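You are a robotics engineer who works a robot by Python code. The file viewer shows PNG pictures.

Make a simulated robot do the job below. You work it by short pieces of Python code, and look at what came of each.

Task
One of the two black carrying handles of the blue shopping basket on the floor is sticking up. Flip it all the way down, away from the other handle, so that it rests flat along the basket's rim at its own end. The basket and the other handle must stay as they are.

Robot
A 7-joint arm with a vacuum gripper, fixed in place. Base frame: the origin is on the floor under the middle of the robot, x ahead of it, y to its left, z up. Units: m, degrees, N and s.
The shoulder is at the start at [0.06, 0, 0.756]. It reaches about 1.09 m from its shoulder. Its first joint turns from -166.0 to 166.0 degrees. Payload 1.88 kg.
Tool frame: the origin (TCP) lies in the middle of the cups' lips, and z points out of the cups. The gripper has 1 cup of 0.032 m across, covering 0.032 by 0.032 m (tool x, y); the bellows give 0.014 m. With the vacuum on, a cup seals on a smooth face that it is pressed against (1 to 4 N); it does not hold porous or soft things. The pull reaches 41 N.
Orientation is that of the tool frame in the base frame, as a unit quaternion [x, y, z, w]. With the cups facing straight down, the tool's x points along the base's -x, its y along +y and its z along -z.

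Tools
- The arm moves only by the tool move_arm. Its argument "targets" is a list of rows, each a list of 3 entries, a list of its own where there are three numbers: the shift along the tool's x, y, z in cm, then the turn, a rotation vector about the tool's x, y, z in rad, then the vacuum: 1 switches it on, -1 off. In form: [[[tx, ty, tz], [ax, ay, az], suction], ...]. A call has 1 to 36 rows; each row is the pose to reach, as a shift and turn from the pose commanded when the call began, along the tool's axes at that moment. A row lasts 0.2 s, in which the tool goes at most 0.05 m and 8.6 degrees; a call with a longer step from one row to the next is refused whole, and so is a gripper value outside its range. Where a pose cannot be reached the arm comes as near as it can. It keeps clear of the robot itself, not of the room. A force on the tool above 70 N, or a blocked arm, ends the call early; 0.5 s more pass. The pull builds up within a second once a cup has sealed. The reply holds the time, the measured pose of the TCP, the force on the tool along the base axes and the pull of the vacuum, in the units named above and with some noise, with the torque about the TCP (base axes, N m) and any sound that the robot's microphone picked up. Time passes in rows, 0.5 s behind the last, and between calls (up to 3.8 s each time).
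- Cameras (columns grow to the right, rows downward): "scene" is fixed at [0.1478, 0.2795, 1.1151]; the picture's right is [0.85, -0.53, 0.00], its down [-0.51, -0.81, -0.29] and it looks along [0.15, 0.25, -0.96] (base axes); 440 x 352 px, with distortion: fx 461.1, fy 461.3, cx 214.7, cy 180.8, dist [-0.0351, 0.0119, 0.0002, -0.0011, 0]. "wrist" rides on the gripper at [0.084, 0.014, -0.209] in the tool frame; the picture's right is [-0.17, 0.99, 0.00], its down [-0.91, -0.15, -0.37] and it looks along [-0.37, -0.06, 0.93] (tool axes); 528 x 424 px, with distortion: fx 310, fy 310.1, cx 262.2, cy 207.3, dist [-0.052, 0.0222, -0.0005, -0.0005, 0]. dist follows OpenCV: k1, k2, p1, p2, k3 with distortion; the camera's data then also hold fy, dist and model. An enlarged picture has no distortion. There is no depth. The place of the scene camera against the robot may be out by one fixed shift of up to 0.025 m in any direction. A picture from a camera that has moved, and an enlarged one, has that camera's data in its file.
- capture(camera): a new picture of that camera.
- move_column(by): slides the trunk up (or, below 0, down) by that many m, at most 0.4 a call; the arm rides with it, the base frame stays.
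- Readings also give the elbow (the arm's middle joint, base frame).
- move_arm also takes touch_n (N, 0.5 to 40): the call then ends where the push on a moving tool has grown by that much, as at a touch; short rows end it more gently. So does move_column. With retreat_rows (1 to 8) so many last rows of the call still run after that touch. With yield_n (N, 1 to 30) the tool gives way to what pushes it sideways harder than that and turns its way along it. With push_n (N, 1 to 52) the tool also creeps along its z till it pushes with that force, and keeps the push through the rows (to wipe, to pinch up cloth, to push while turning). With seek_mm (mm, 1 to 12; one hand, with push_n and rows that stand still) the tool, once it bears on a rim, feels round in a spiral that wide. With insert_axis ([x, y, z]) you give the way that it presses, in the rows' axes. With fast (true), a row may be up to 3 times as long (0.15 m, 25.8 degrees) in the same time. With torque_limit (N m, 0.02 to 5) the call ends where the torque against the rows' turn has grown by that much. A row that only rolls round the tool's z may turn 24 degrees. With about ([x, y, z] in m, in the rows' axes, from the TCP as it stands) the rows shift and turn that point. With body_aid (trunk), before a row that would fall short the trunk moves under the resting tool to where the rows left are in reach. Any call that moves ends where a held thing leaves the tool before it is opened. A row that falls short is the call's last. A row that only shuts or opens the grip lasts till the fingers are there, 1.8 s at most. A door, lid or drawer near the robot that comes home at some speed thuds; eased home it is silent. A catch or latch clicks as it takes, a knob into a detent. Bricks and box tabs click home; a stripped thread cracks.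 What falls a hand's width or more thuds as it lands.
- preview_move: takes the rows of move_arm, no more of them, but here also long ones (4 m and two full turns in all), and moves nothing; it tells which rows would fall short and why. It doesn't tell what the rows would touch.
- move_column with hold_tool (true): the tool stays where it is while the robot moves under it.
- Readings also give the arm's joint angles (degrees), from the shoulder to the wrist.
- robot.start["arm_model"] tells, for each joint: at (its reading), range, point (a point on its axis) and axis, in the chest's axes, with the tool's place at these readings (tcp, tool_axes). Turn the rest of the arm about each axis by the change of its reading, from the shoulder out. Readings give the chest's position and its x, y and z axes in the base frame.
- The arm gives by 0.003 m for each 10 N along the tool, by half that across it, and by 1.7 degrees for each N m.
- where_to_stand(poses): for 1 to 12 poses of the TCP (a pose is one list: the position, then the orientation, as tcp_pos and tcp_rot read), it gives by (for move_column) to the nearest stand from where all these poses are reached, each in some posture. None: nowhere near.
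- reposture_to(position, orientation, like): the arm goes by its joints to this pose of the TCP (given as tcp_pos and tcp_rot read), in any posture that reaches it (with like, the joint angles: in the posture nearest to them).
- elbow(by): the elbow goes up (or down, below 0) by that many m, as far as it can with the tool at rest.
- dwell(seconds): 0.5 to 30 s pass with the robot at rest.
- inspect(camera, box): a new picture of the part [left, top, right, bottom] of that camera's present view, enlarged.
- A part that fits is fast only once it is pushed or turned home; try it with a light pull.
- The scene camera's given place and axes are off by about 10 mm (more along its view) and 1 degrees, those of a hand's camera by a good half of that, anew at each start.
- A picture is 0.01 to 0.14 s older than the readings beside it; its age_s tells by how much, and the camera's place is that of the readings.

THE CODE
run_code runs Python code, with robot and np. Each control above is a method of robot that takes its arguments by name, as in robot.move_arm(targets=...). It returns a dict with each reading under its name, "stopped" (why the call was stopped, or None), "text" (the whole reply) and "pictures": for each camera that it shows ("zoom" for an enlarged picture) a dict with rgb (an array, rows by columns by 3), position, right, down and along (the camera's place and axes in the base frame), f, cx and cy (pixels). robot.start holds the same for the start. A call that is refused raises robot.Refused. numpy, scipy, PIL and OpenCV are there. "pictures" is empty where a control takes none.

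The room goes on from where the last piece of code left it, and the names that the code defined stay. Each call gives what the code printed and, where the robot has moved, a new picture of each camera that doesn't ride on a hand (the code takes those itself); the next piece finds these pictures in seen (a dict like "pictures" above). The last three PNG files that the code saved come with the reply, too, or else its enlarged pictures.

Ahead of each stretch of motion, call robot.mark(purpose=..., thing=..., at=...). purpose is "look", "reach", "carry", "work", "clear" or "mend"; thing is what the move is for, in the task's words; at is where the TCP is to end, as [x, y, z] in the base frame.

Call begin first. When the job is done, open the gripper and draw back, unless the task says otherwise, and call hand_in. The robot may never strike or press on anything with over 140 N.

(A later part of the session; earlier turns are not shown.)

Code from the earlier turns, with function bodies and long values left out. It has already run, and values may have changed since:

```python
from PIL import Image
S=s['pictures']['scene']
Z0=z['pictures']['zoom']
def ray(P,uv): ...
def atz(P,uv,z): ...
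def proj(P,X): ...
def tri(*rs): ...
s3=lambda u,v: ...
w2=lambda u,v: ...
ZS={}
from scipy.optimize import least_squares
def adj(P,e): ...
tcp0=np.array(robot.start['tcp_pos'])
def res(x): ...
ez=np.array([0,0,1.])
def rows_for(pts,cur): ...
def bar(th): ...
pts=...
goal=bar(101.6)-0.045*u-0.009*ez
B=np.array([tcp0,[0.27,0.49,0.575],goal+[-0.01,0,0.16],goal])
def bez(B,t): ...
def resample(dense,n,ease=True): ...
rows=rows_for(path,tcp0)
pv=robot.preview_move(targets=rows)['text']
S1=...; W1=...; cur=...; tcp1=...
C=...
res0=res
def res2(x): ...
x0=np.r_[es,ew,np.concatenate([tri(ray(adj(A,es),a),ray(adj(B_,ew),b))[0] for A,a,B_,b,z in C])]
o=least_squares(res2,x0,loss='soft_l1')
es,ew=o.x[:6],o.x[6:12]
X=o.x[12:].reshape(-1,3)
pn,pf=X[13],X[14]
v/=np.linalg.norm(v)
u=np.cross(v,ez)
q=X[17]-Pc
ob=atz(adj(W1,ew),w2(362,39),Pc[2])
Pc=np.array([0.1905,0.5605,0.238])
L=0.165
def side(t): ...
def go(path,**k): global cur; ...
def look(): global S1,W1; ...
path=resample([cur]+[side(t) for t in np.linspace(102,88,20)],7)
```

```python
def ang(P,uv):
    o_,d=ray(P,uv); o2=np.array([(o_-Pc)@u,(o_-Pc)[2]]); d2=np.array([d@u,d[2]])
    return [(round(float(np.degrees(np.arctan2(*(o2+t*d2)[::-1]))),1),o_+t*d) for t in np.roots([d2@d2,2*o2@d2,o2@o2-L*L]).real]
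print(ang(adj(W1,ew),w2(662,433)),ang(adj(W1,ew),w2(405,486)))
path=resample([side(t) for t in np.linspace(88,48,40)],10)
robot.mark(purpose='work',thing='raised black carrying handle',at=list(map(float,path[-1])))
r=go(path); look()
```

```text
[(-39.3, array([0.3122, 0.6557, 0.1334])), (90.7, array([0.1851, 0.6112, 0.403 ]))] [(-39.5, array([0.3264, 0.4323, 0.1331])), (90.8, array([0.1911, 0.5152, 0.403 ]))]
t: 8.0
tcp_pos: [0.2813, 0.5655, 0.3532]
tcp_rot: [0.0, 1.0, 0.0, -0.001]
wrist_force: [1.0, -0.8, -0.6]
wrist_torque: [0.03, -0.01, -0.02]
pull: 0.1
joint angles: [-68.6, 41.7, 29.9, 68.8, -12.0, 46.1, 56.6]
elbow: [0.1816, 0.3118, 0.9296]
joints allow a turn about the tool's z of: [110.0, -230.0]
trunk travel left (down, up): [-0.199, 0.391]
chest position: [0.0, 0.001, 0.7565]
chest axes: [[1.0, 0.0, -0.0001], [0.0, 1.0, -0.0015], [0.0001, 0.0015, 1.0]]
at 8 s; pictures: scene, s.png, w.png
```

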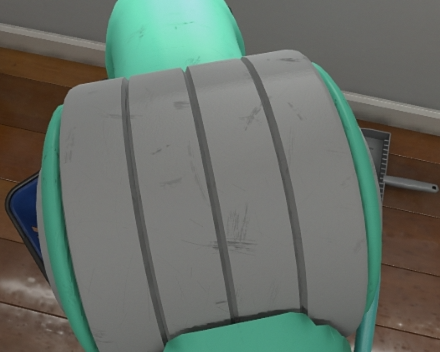

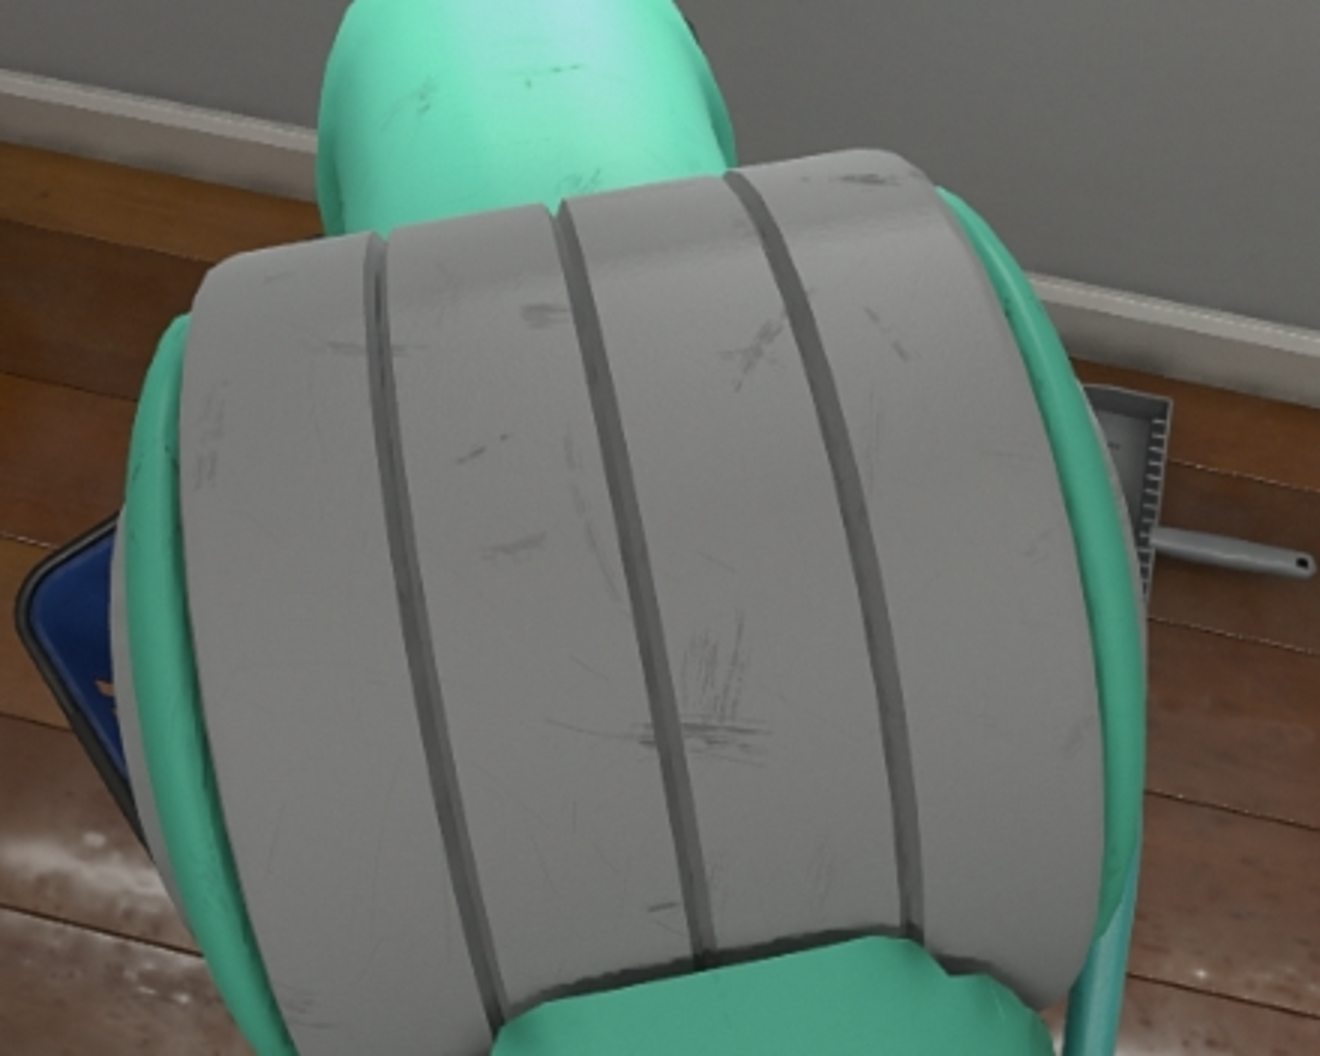

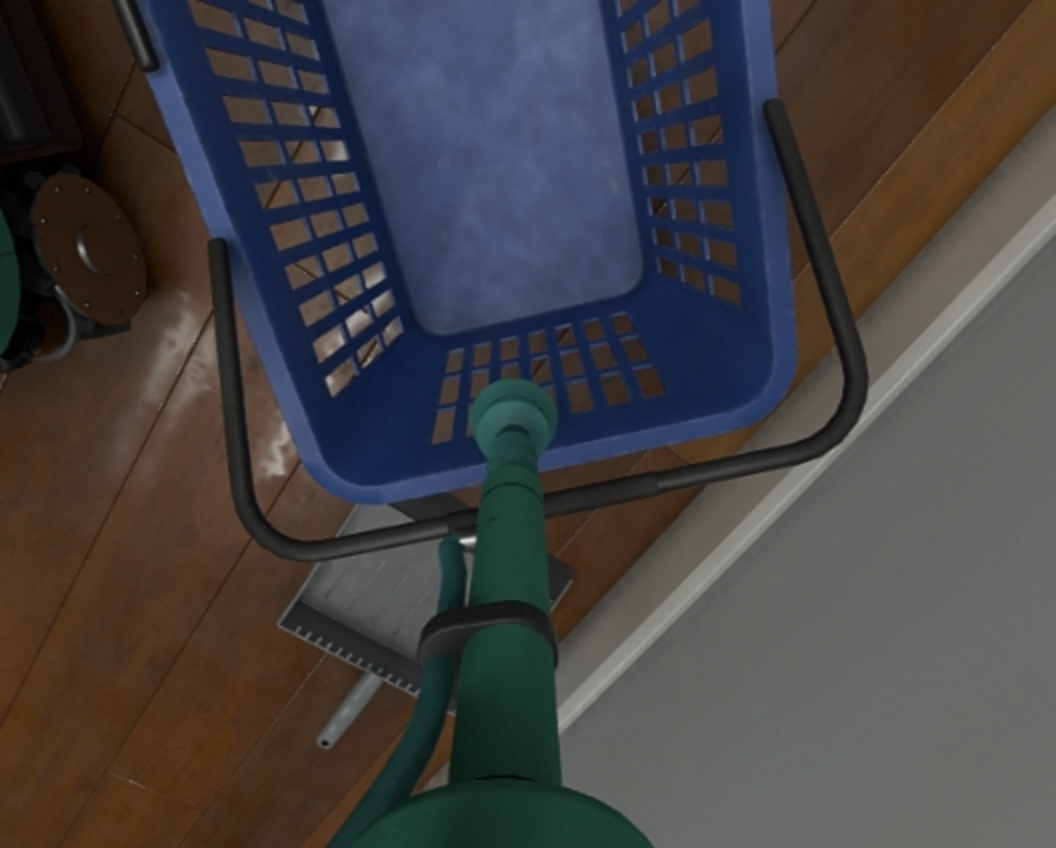

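```python
print(ang(adj(W1,ew),w2(657,483)),ang(adj(W1,ew),w2(447,527)))
print(proj(adj(W1,ew),[pn,pf])*2)
W2=robot.capture(camera='wrist'); print(W2.get('t')); W2=W2['pictures']['wrist']
Image.fromarray(W2['rgb']).resize((1056,848),Image.BICUBIC).save('w.png')
```

```text
[(30.0, array([0.3336, 0.6193, 0.3227])), (30.0, array([0.3336, 0.6193, 0.3227]))] [(30.1, array([0.3402, 0.5227, 0.3233])), (30.1, array([0.3402, 0.5227, 0.3233]))]
[[212.2899 234.9714]
 [767.5851  94.9456]]
None
at 8 s; pictures: w.png
```

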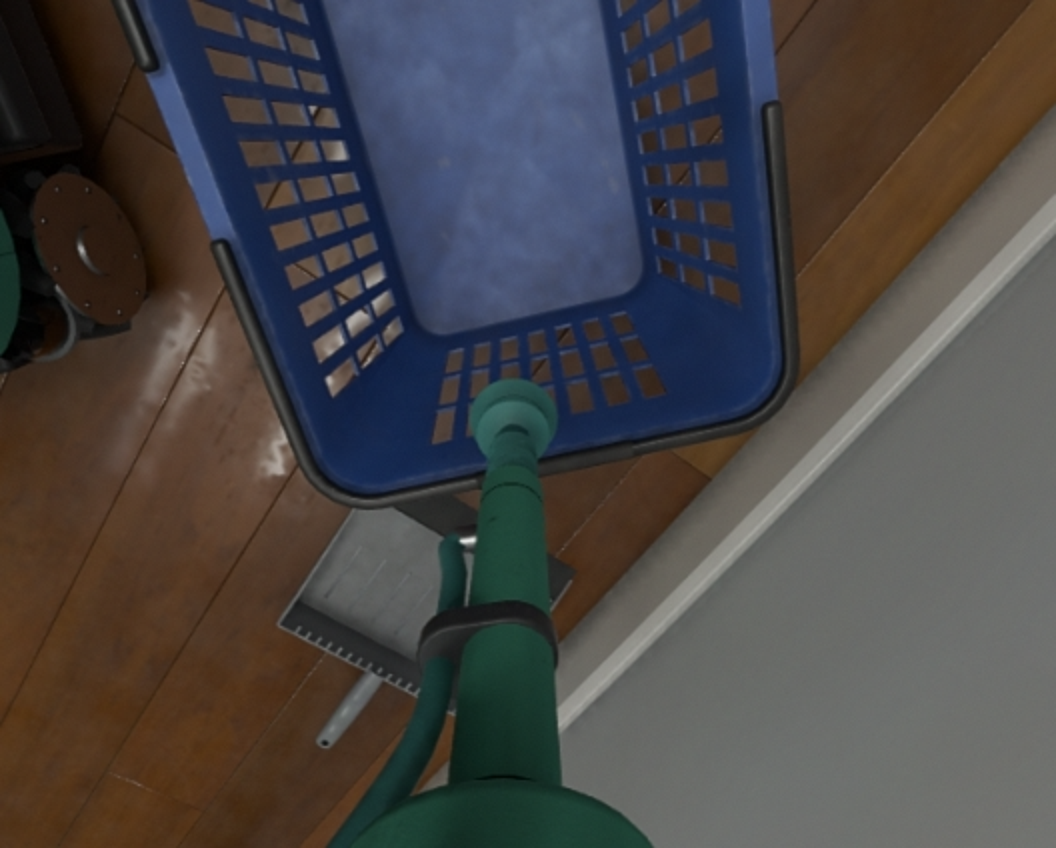

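```python
for n,c,box in [('g','wrist',[80,110,270,262]),('h','wrist',[260,40,500,240])]:
    ZS[n]=robot.inspect(camera=c,box=box)['pictures']['zoom']
    im=Image.fromarray(ZS[n]['rgb']); im.resize((im.width*2,im.height*2),Image.BICUBIC).save(n+'.png')
Wa=adj(W2,ew)
for uv in [(221,250),(262,350),(300,445),(771,110),(781,230),(789,345),(635,449),(147,60)]:
    q=atz(Wa,w2(*uv),Pc[2])-Pc; print(uv,round(q@u,4),round(q@v,4))
```

```text
(221, 250) 0.0084 -0.1416
(262, 350) 0.0641 -0.1409
(300, 445) 0.1233 -0.1409
(771, 110) 0.007 0.1436
(781, 230) 0.0646 0.1435
(789, 345) 0.1272 0.1429
(635, 449) 0.1701 0.0496
(147, 60) -0.0822 -0.1413
at 8 s; pictures: g.png, h.png
```

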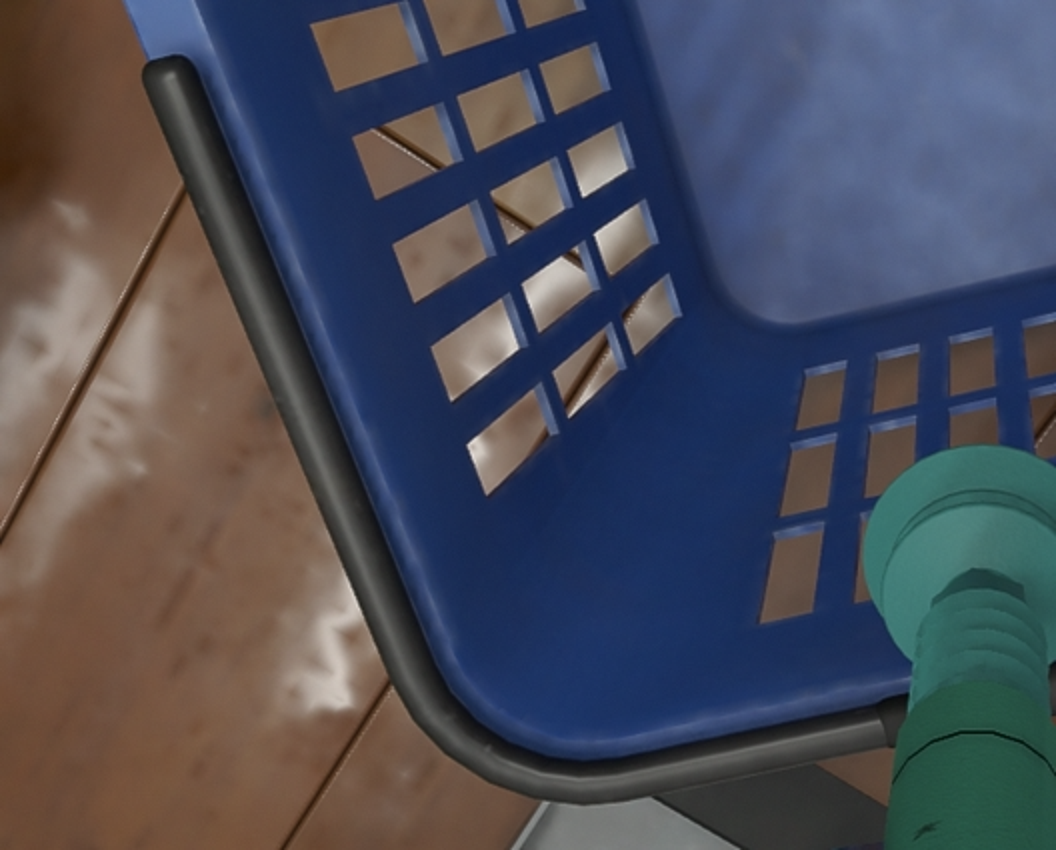

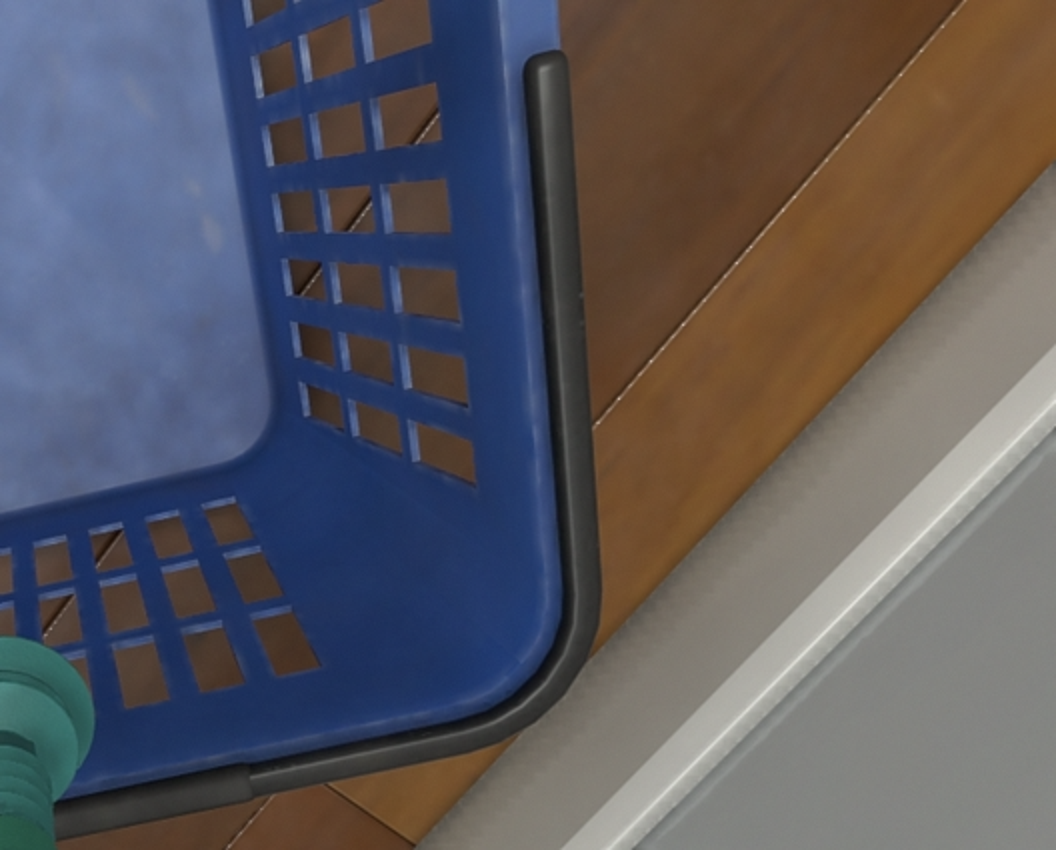

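```python
goal=np.array([0.385,0.42,0.56])
path=resample([bez(np.array([cur,cur+[0.005,-0.01,0.08],goal+[-0.04,0.06,-0.04],goal]),t) for t in np.linspace(0,1,100)],10)
robot.mark(purpose='clear',thing='black carrying handle',at=list(map(float,goal)))
r=go(path); look()
Z1=robot.inspect(camera='scene',box=[0,70,280,330])['pictures']['zoom']
Image.fromarray(np.hstack([Z0['rgb'],Z1['rgb']])).resize((1760,702),Image.BICUBIC).save('z.png')
```

```text
t: 10.8
tcp_pos: [0.3868, 0.4195, 0.5616]
tcp_rot: [0.0, 1.0, 0.001, 0.0]
wrist_force: [-0.5, -0.3, -0.4]
wrist_torque: [-0.02, 0.0, -0.02]
pull: 0.0
joint angles: [-52.1, 14.0, 26.2, 88.0, -16.2, 60.5, 35.7]
elbow: [0.1875, 0.1616, 1.0737]
joints allow a turn about the tool's z of: [130.0, -200.0]
trunk travel left (down, up): [-0.199, 0.391]
chest position: [0.0001, 0.0006, 0.7565]
chest axes: [[1.0, 0.0, -0.0002], [0.0, 1.0, -0.0011], [0.0002, 0.0011, 1.0]]
at 11 s; pictures: scene, s.png, w.png, z.png
```

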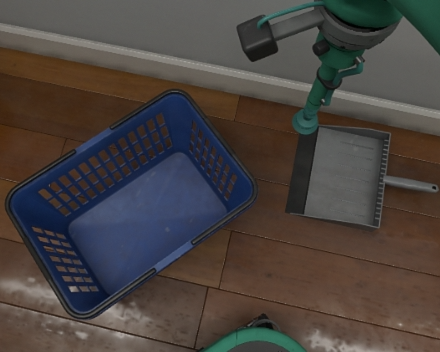

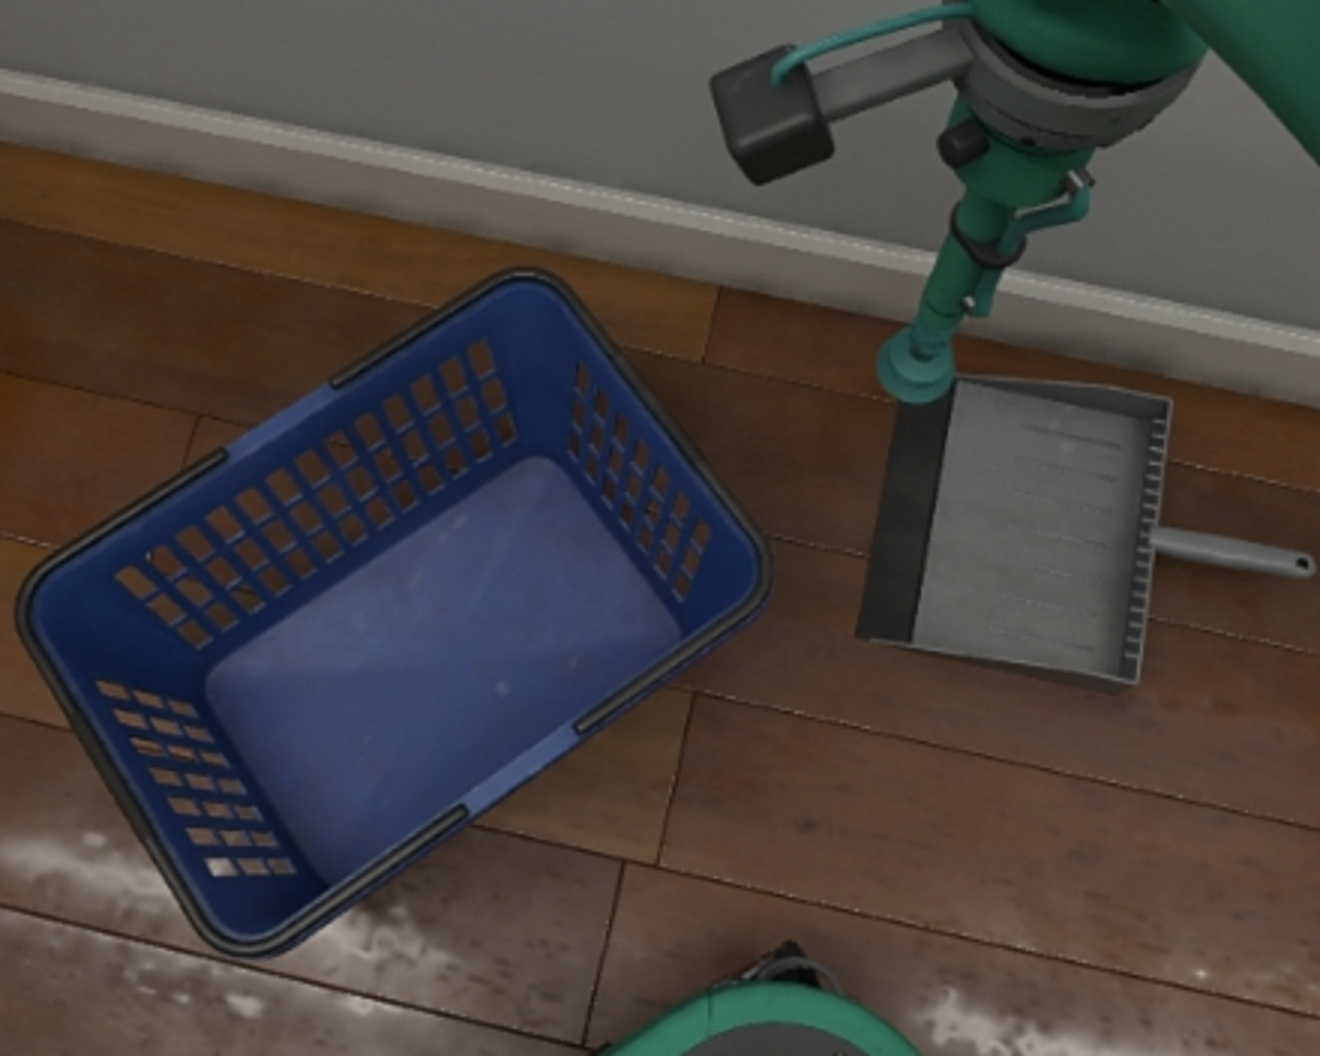

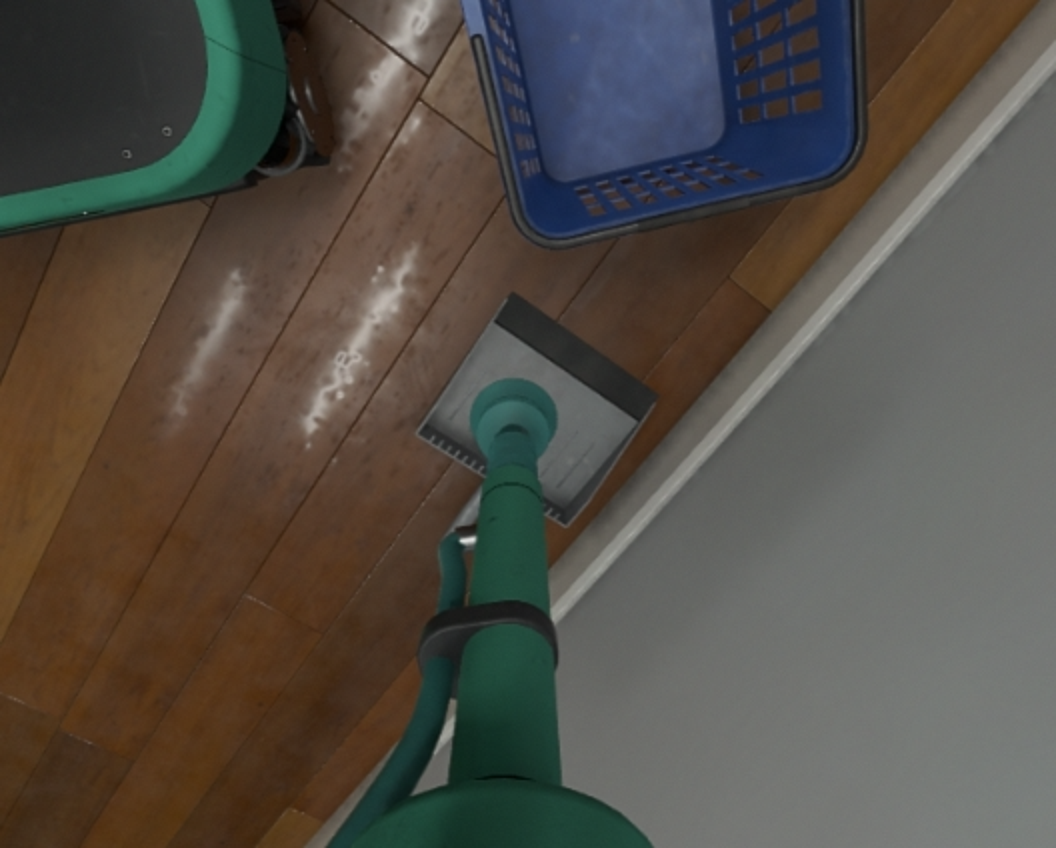

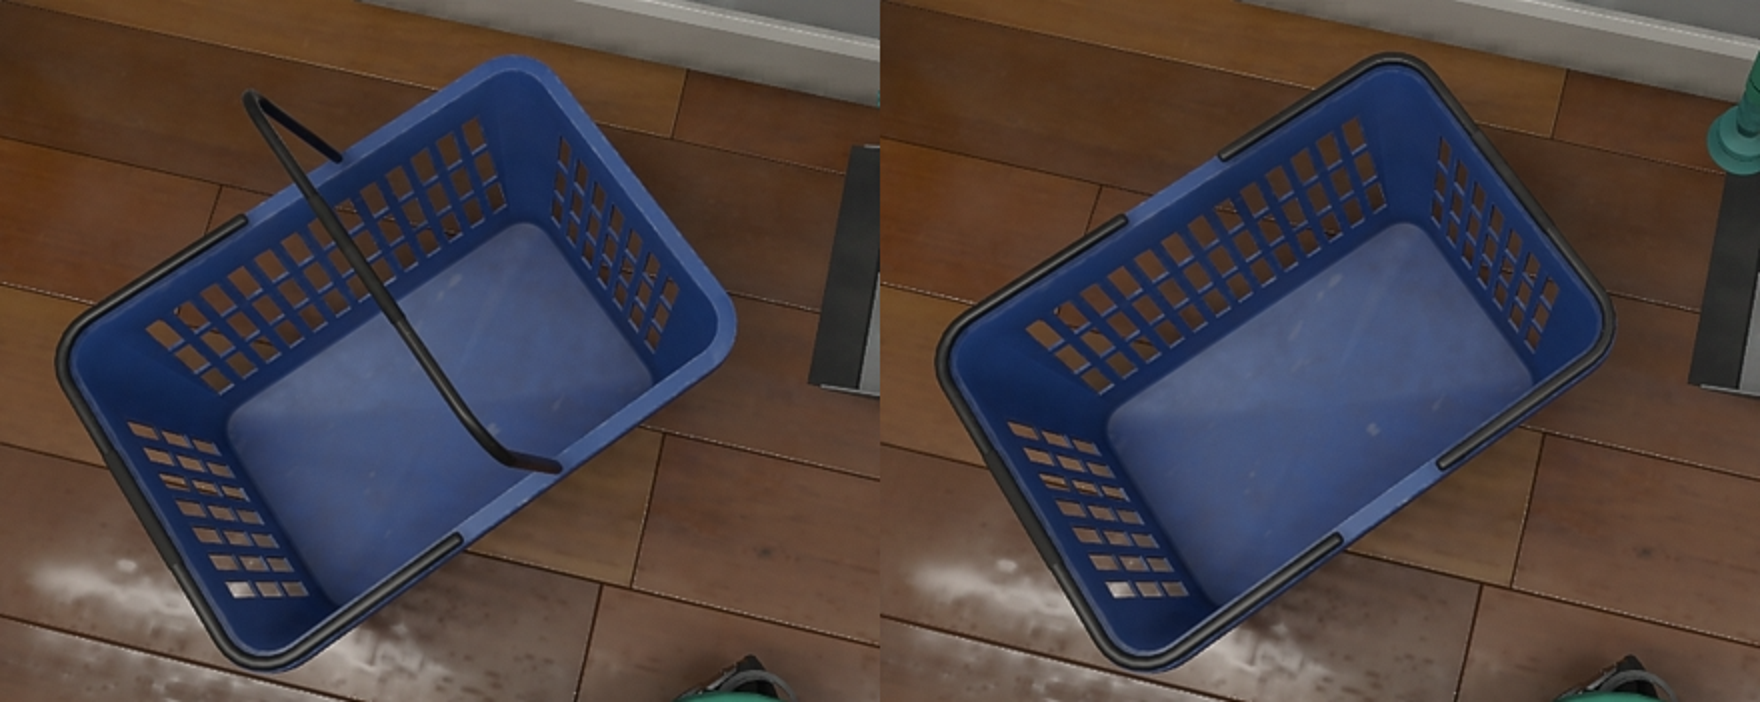

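Request:
hand_in()

```text
Handed in.
```

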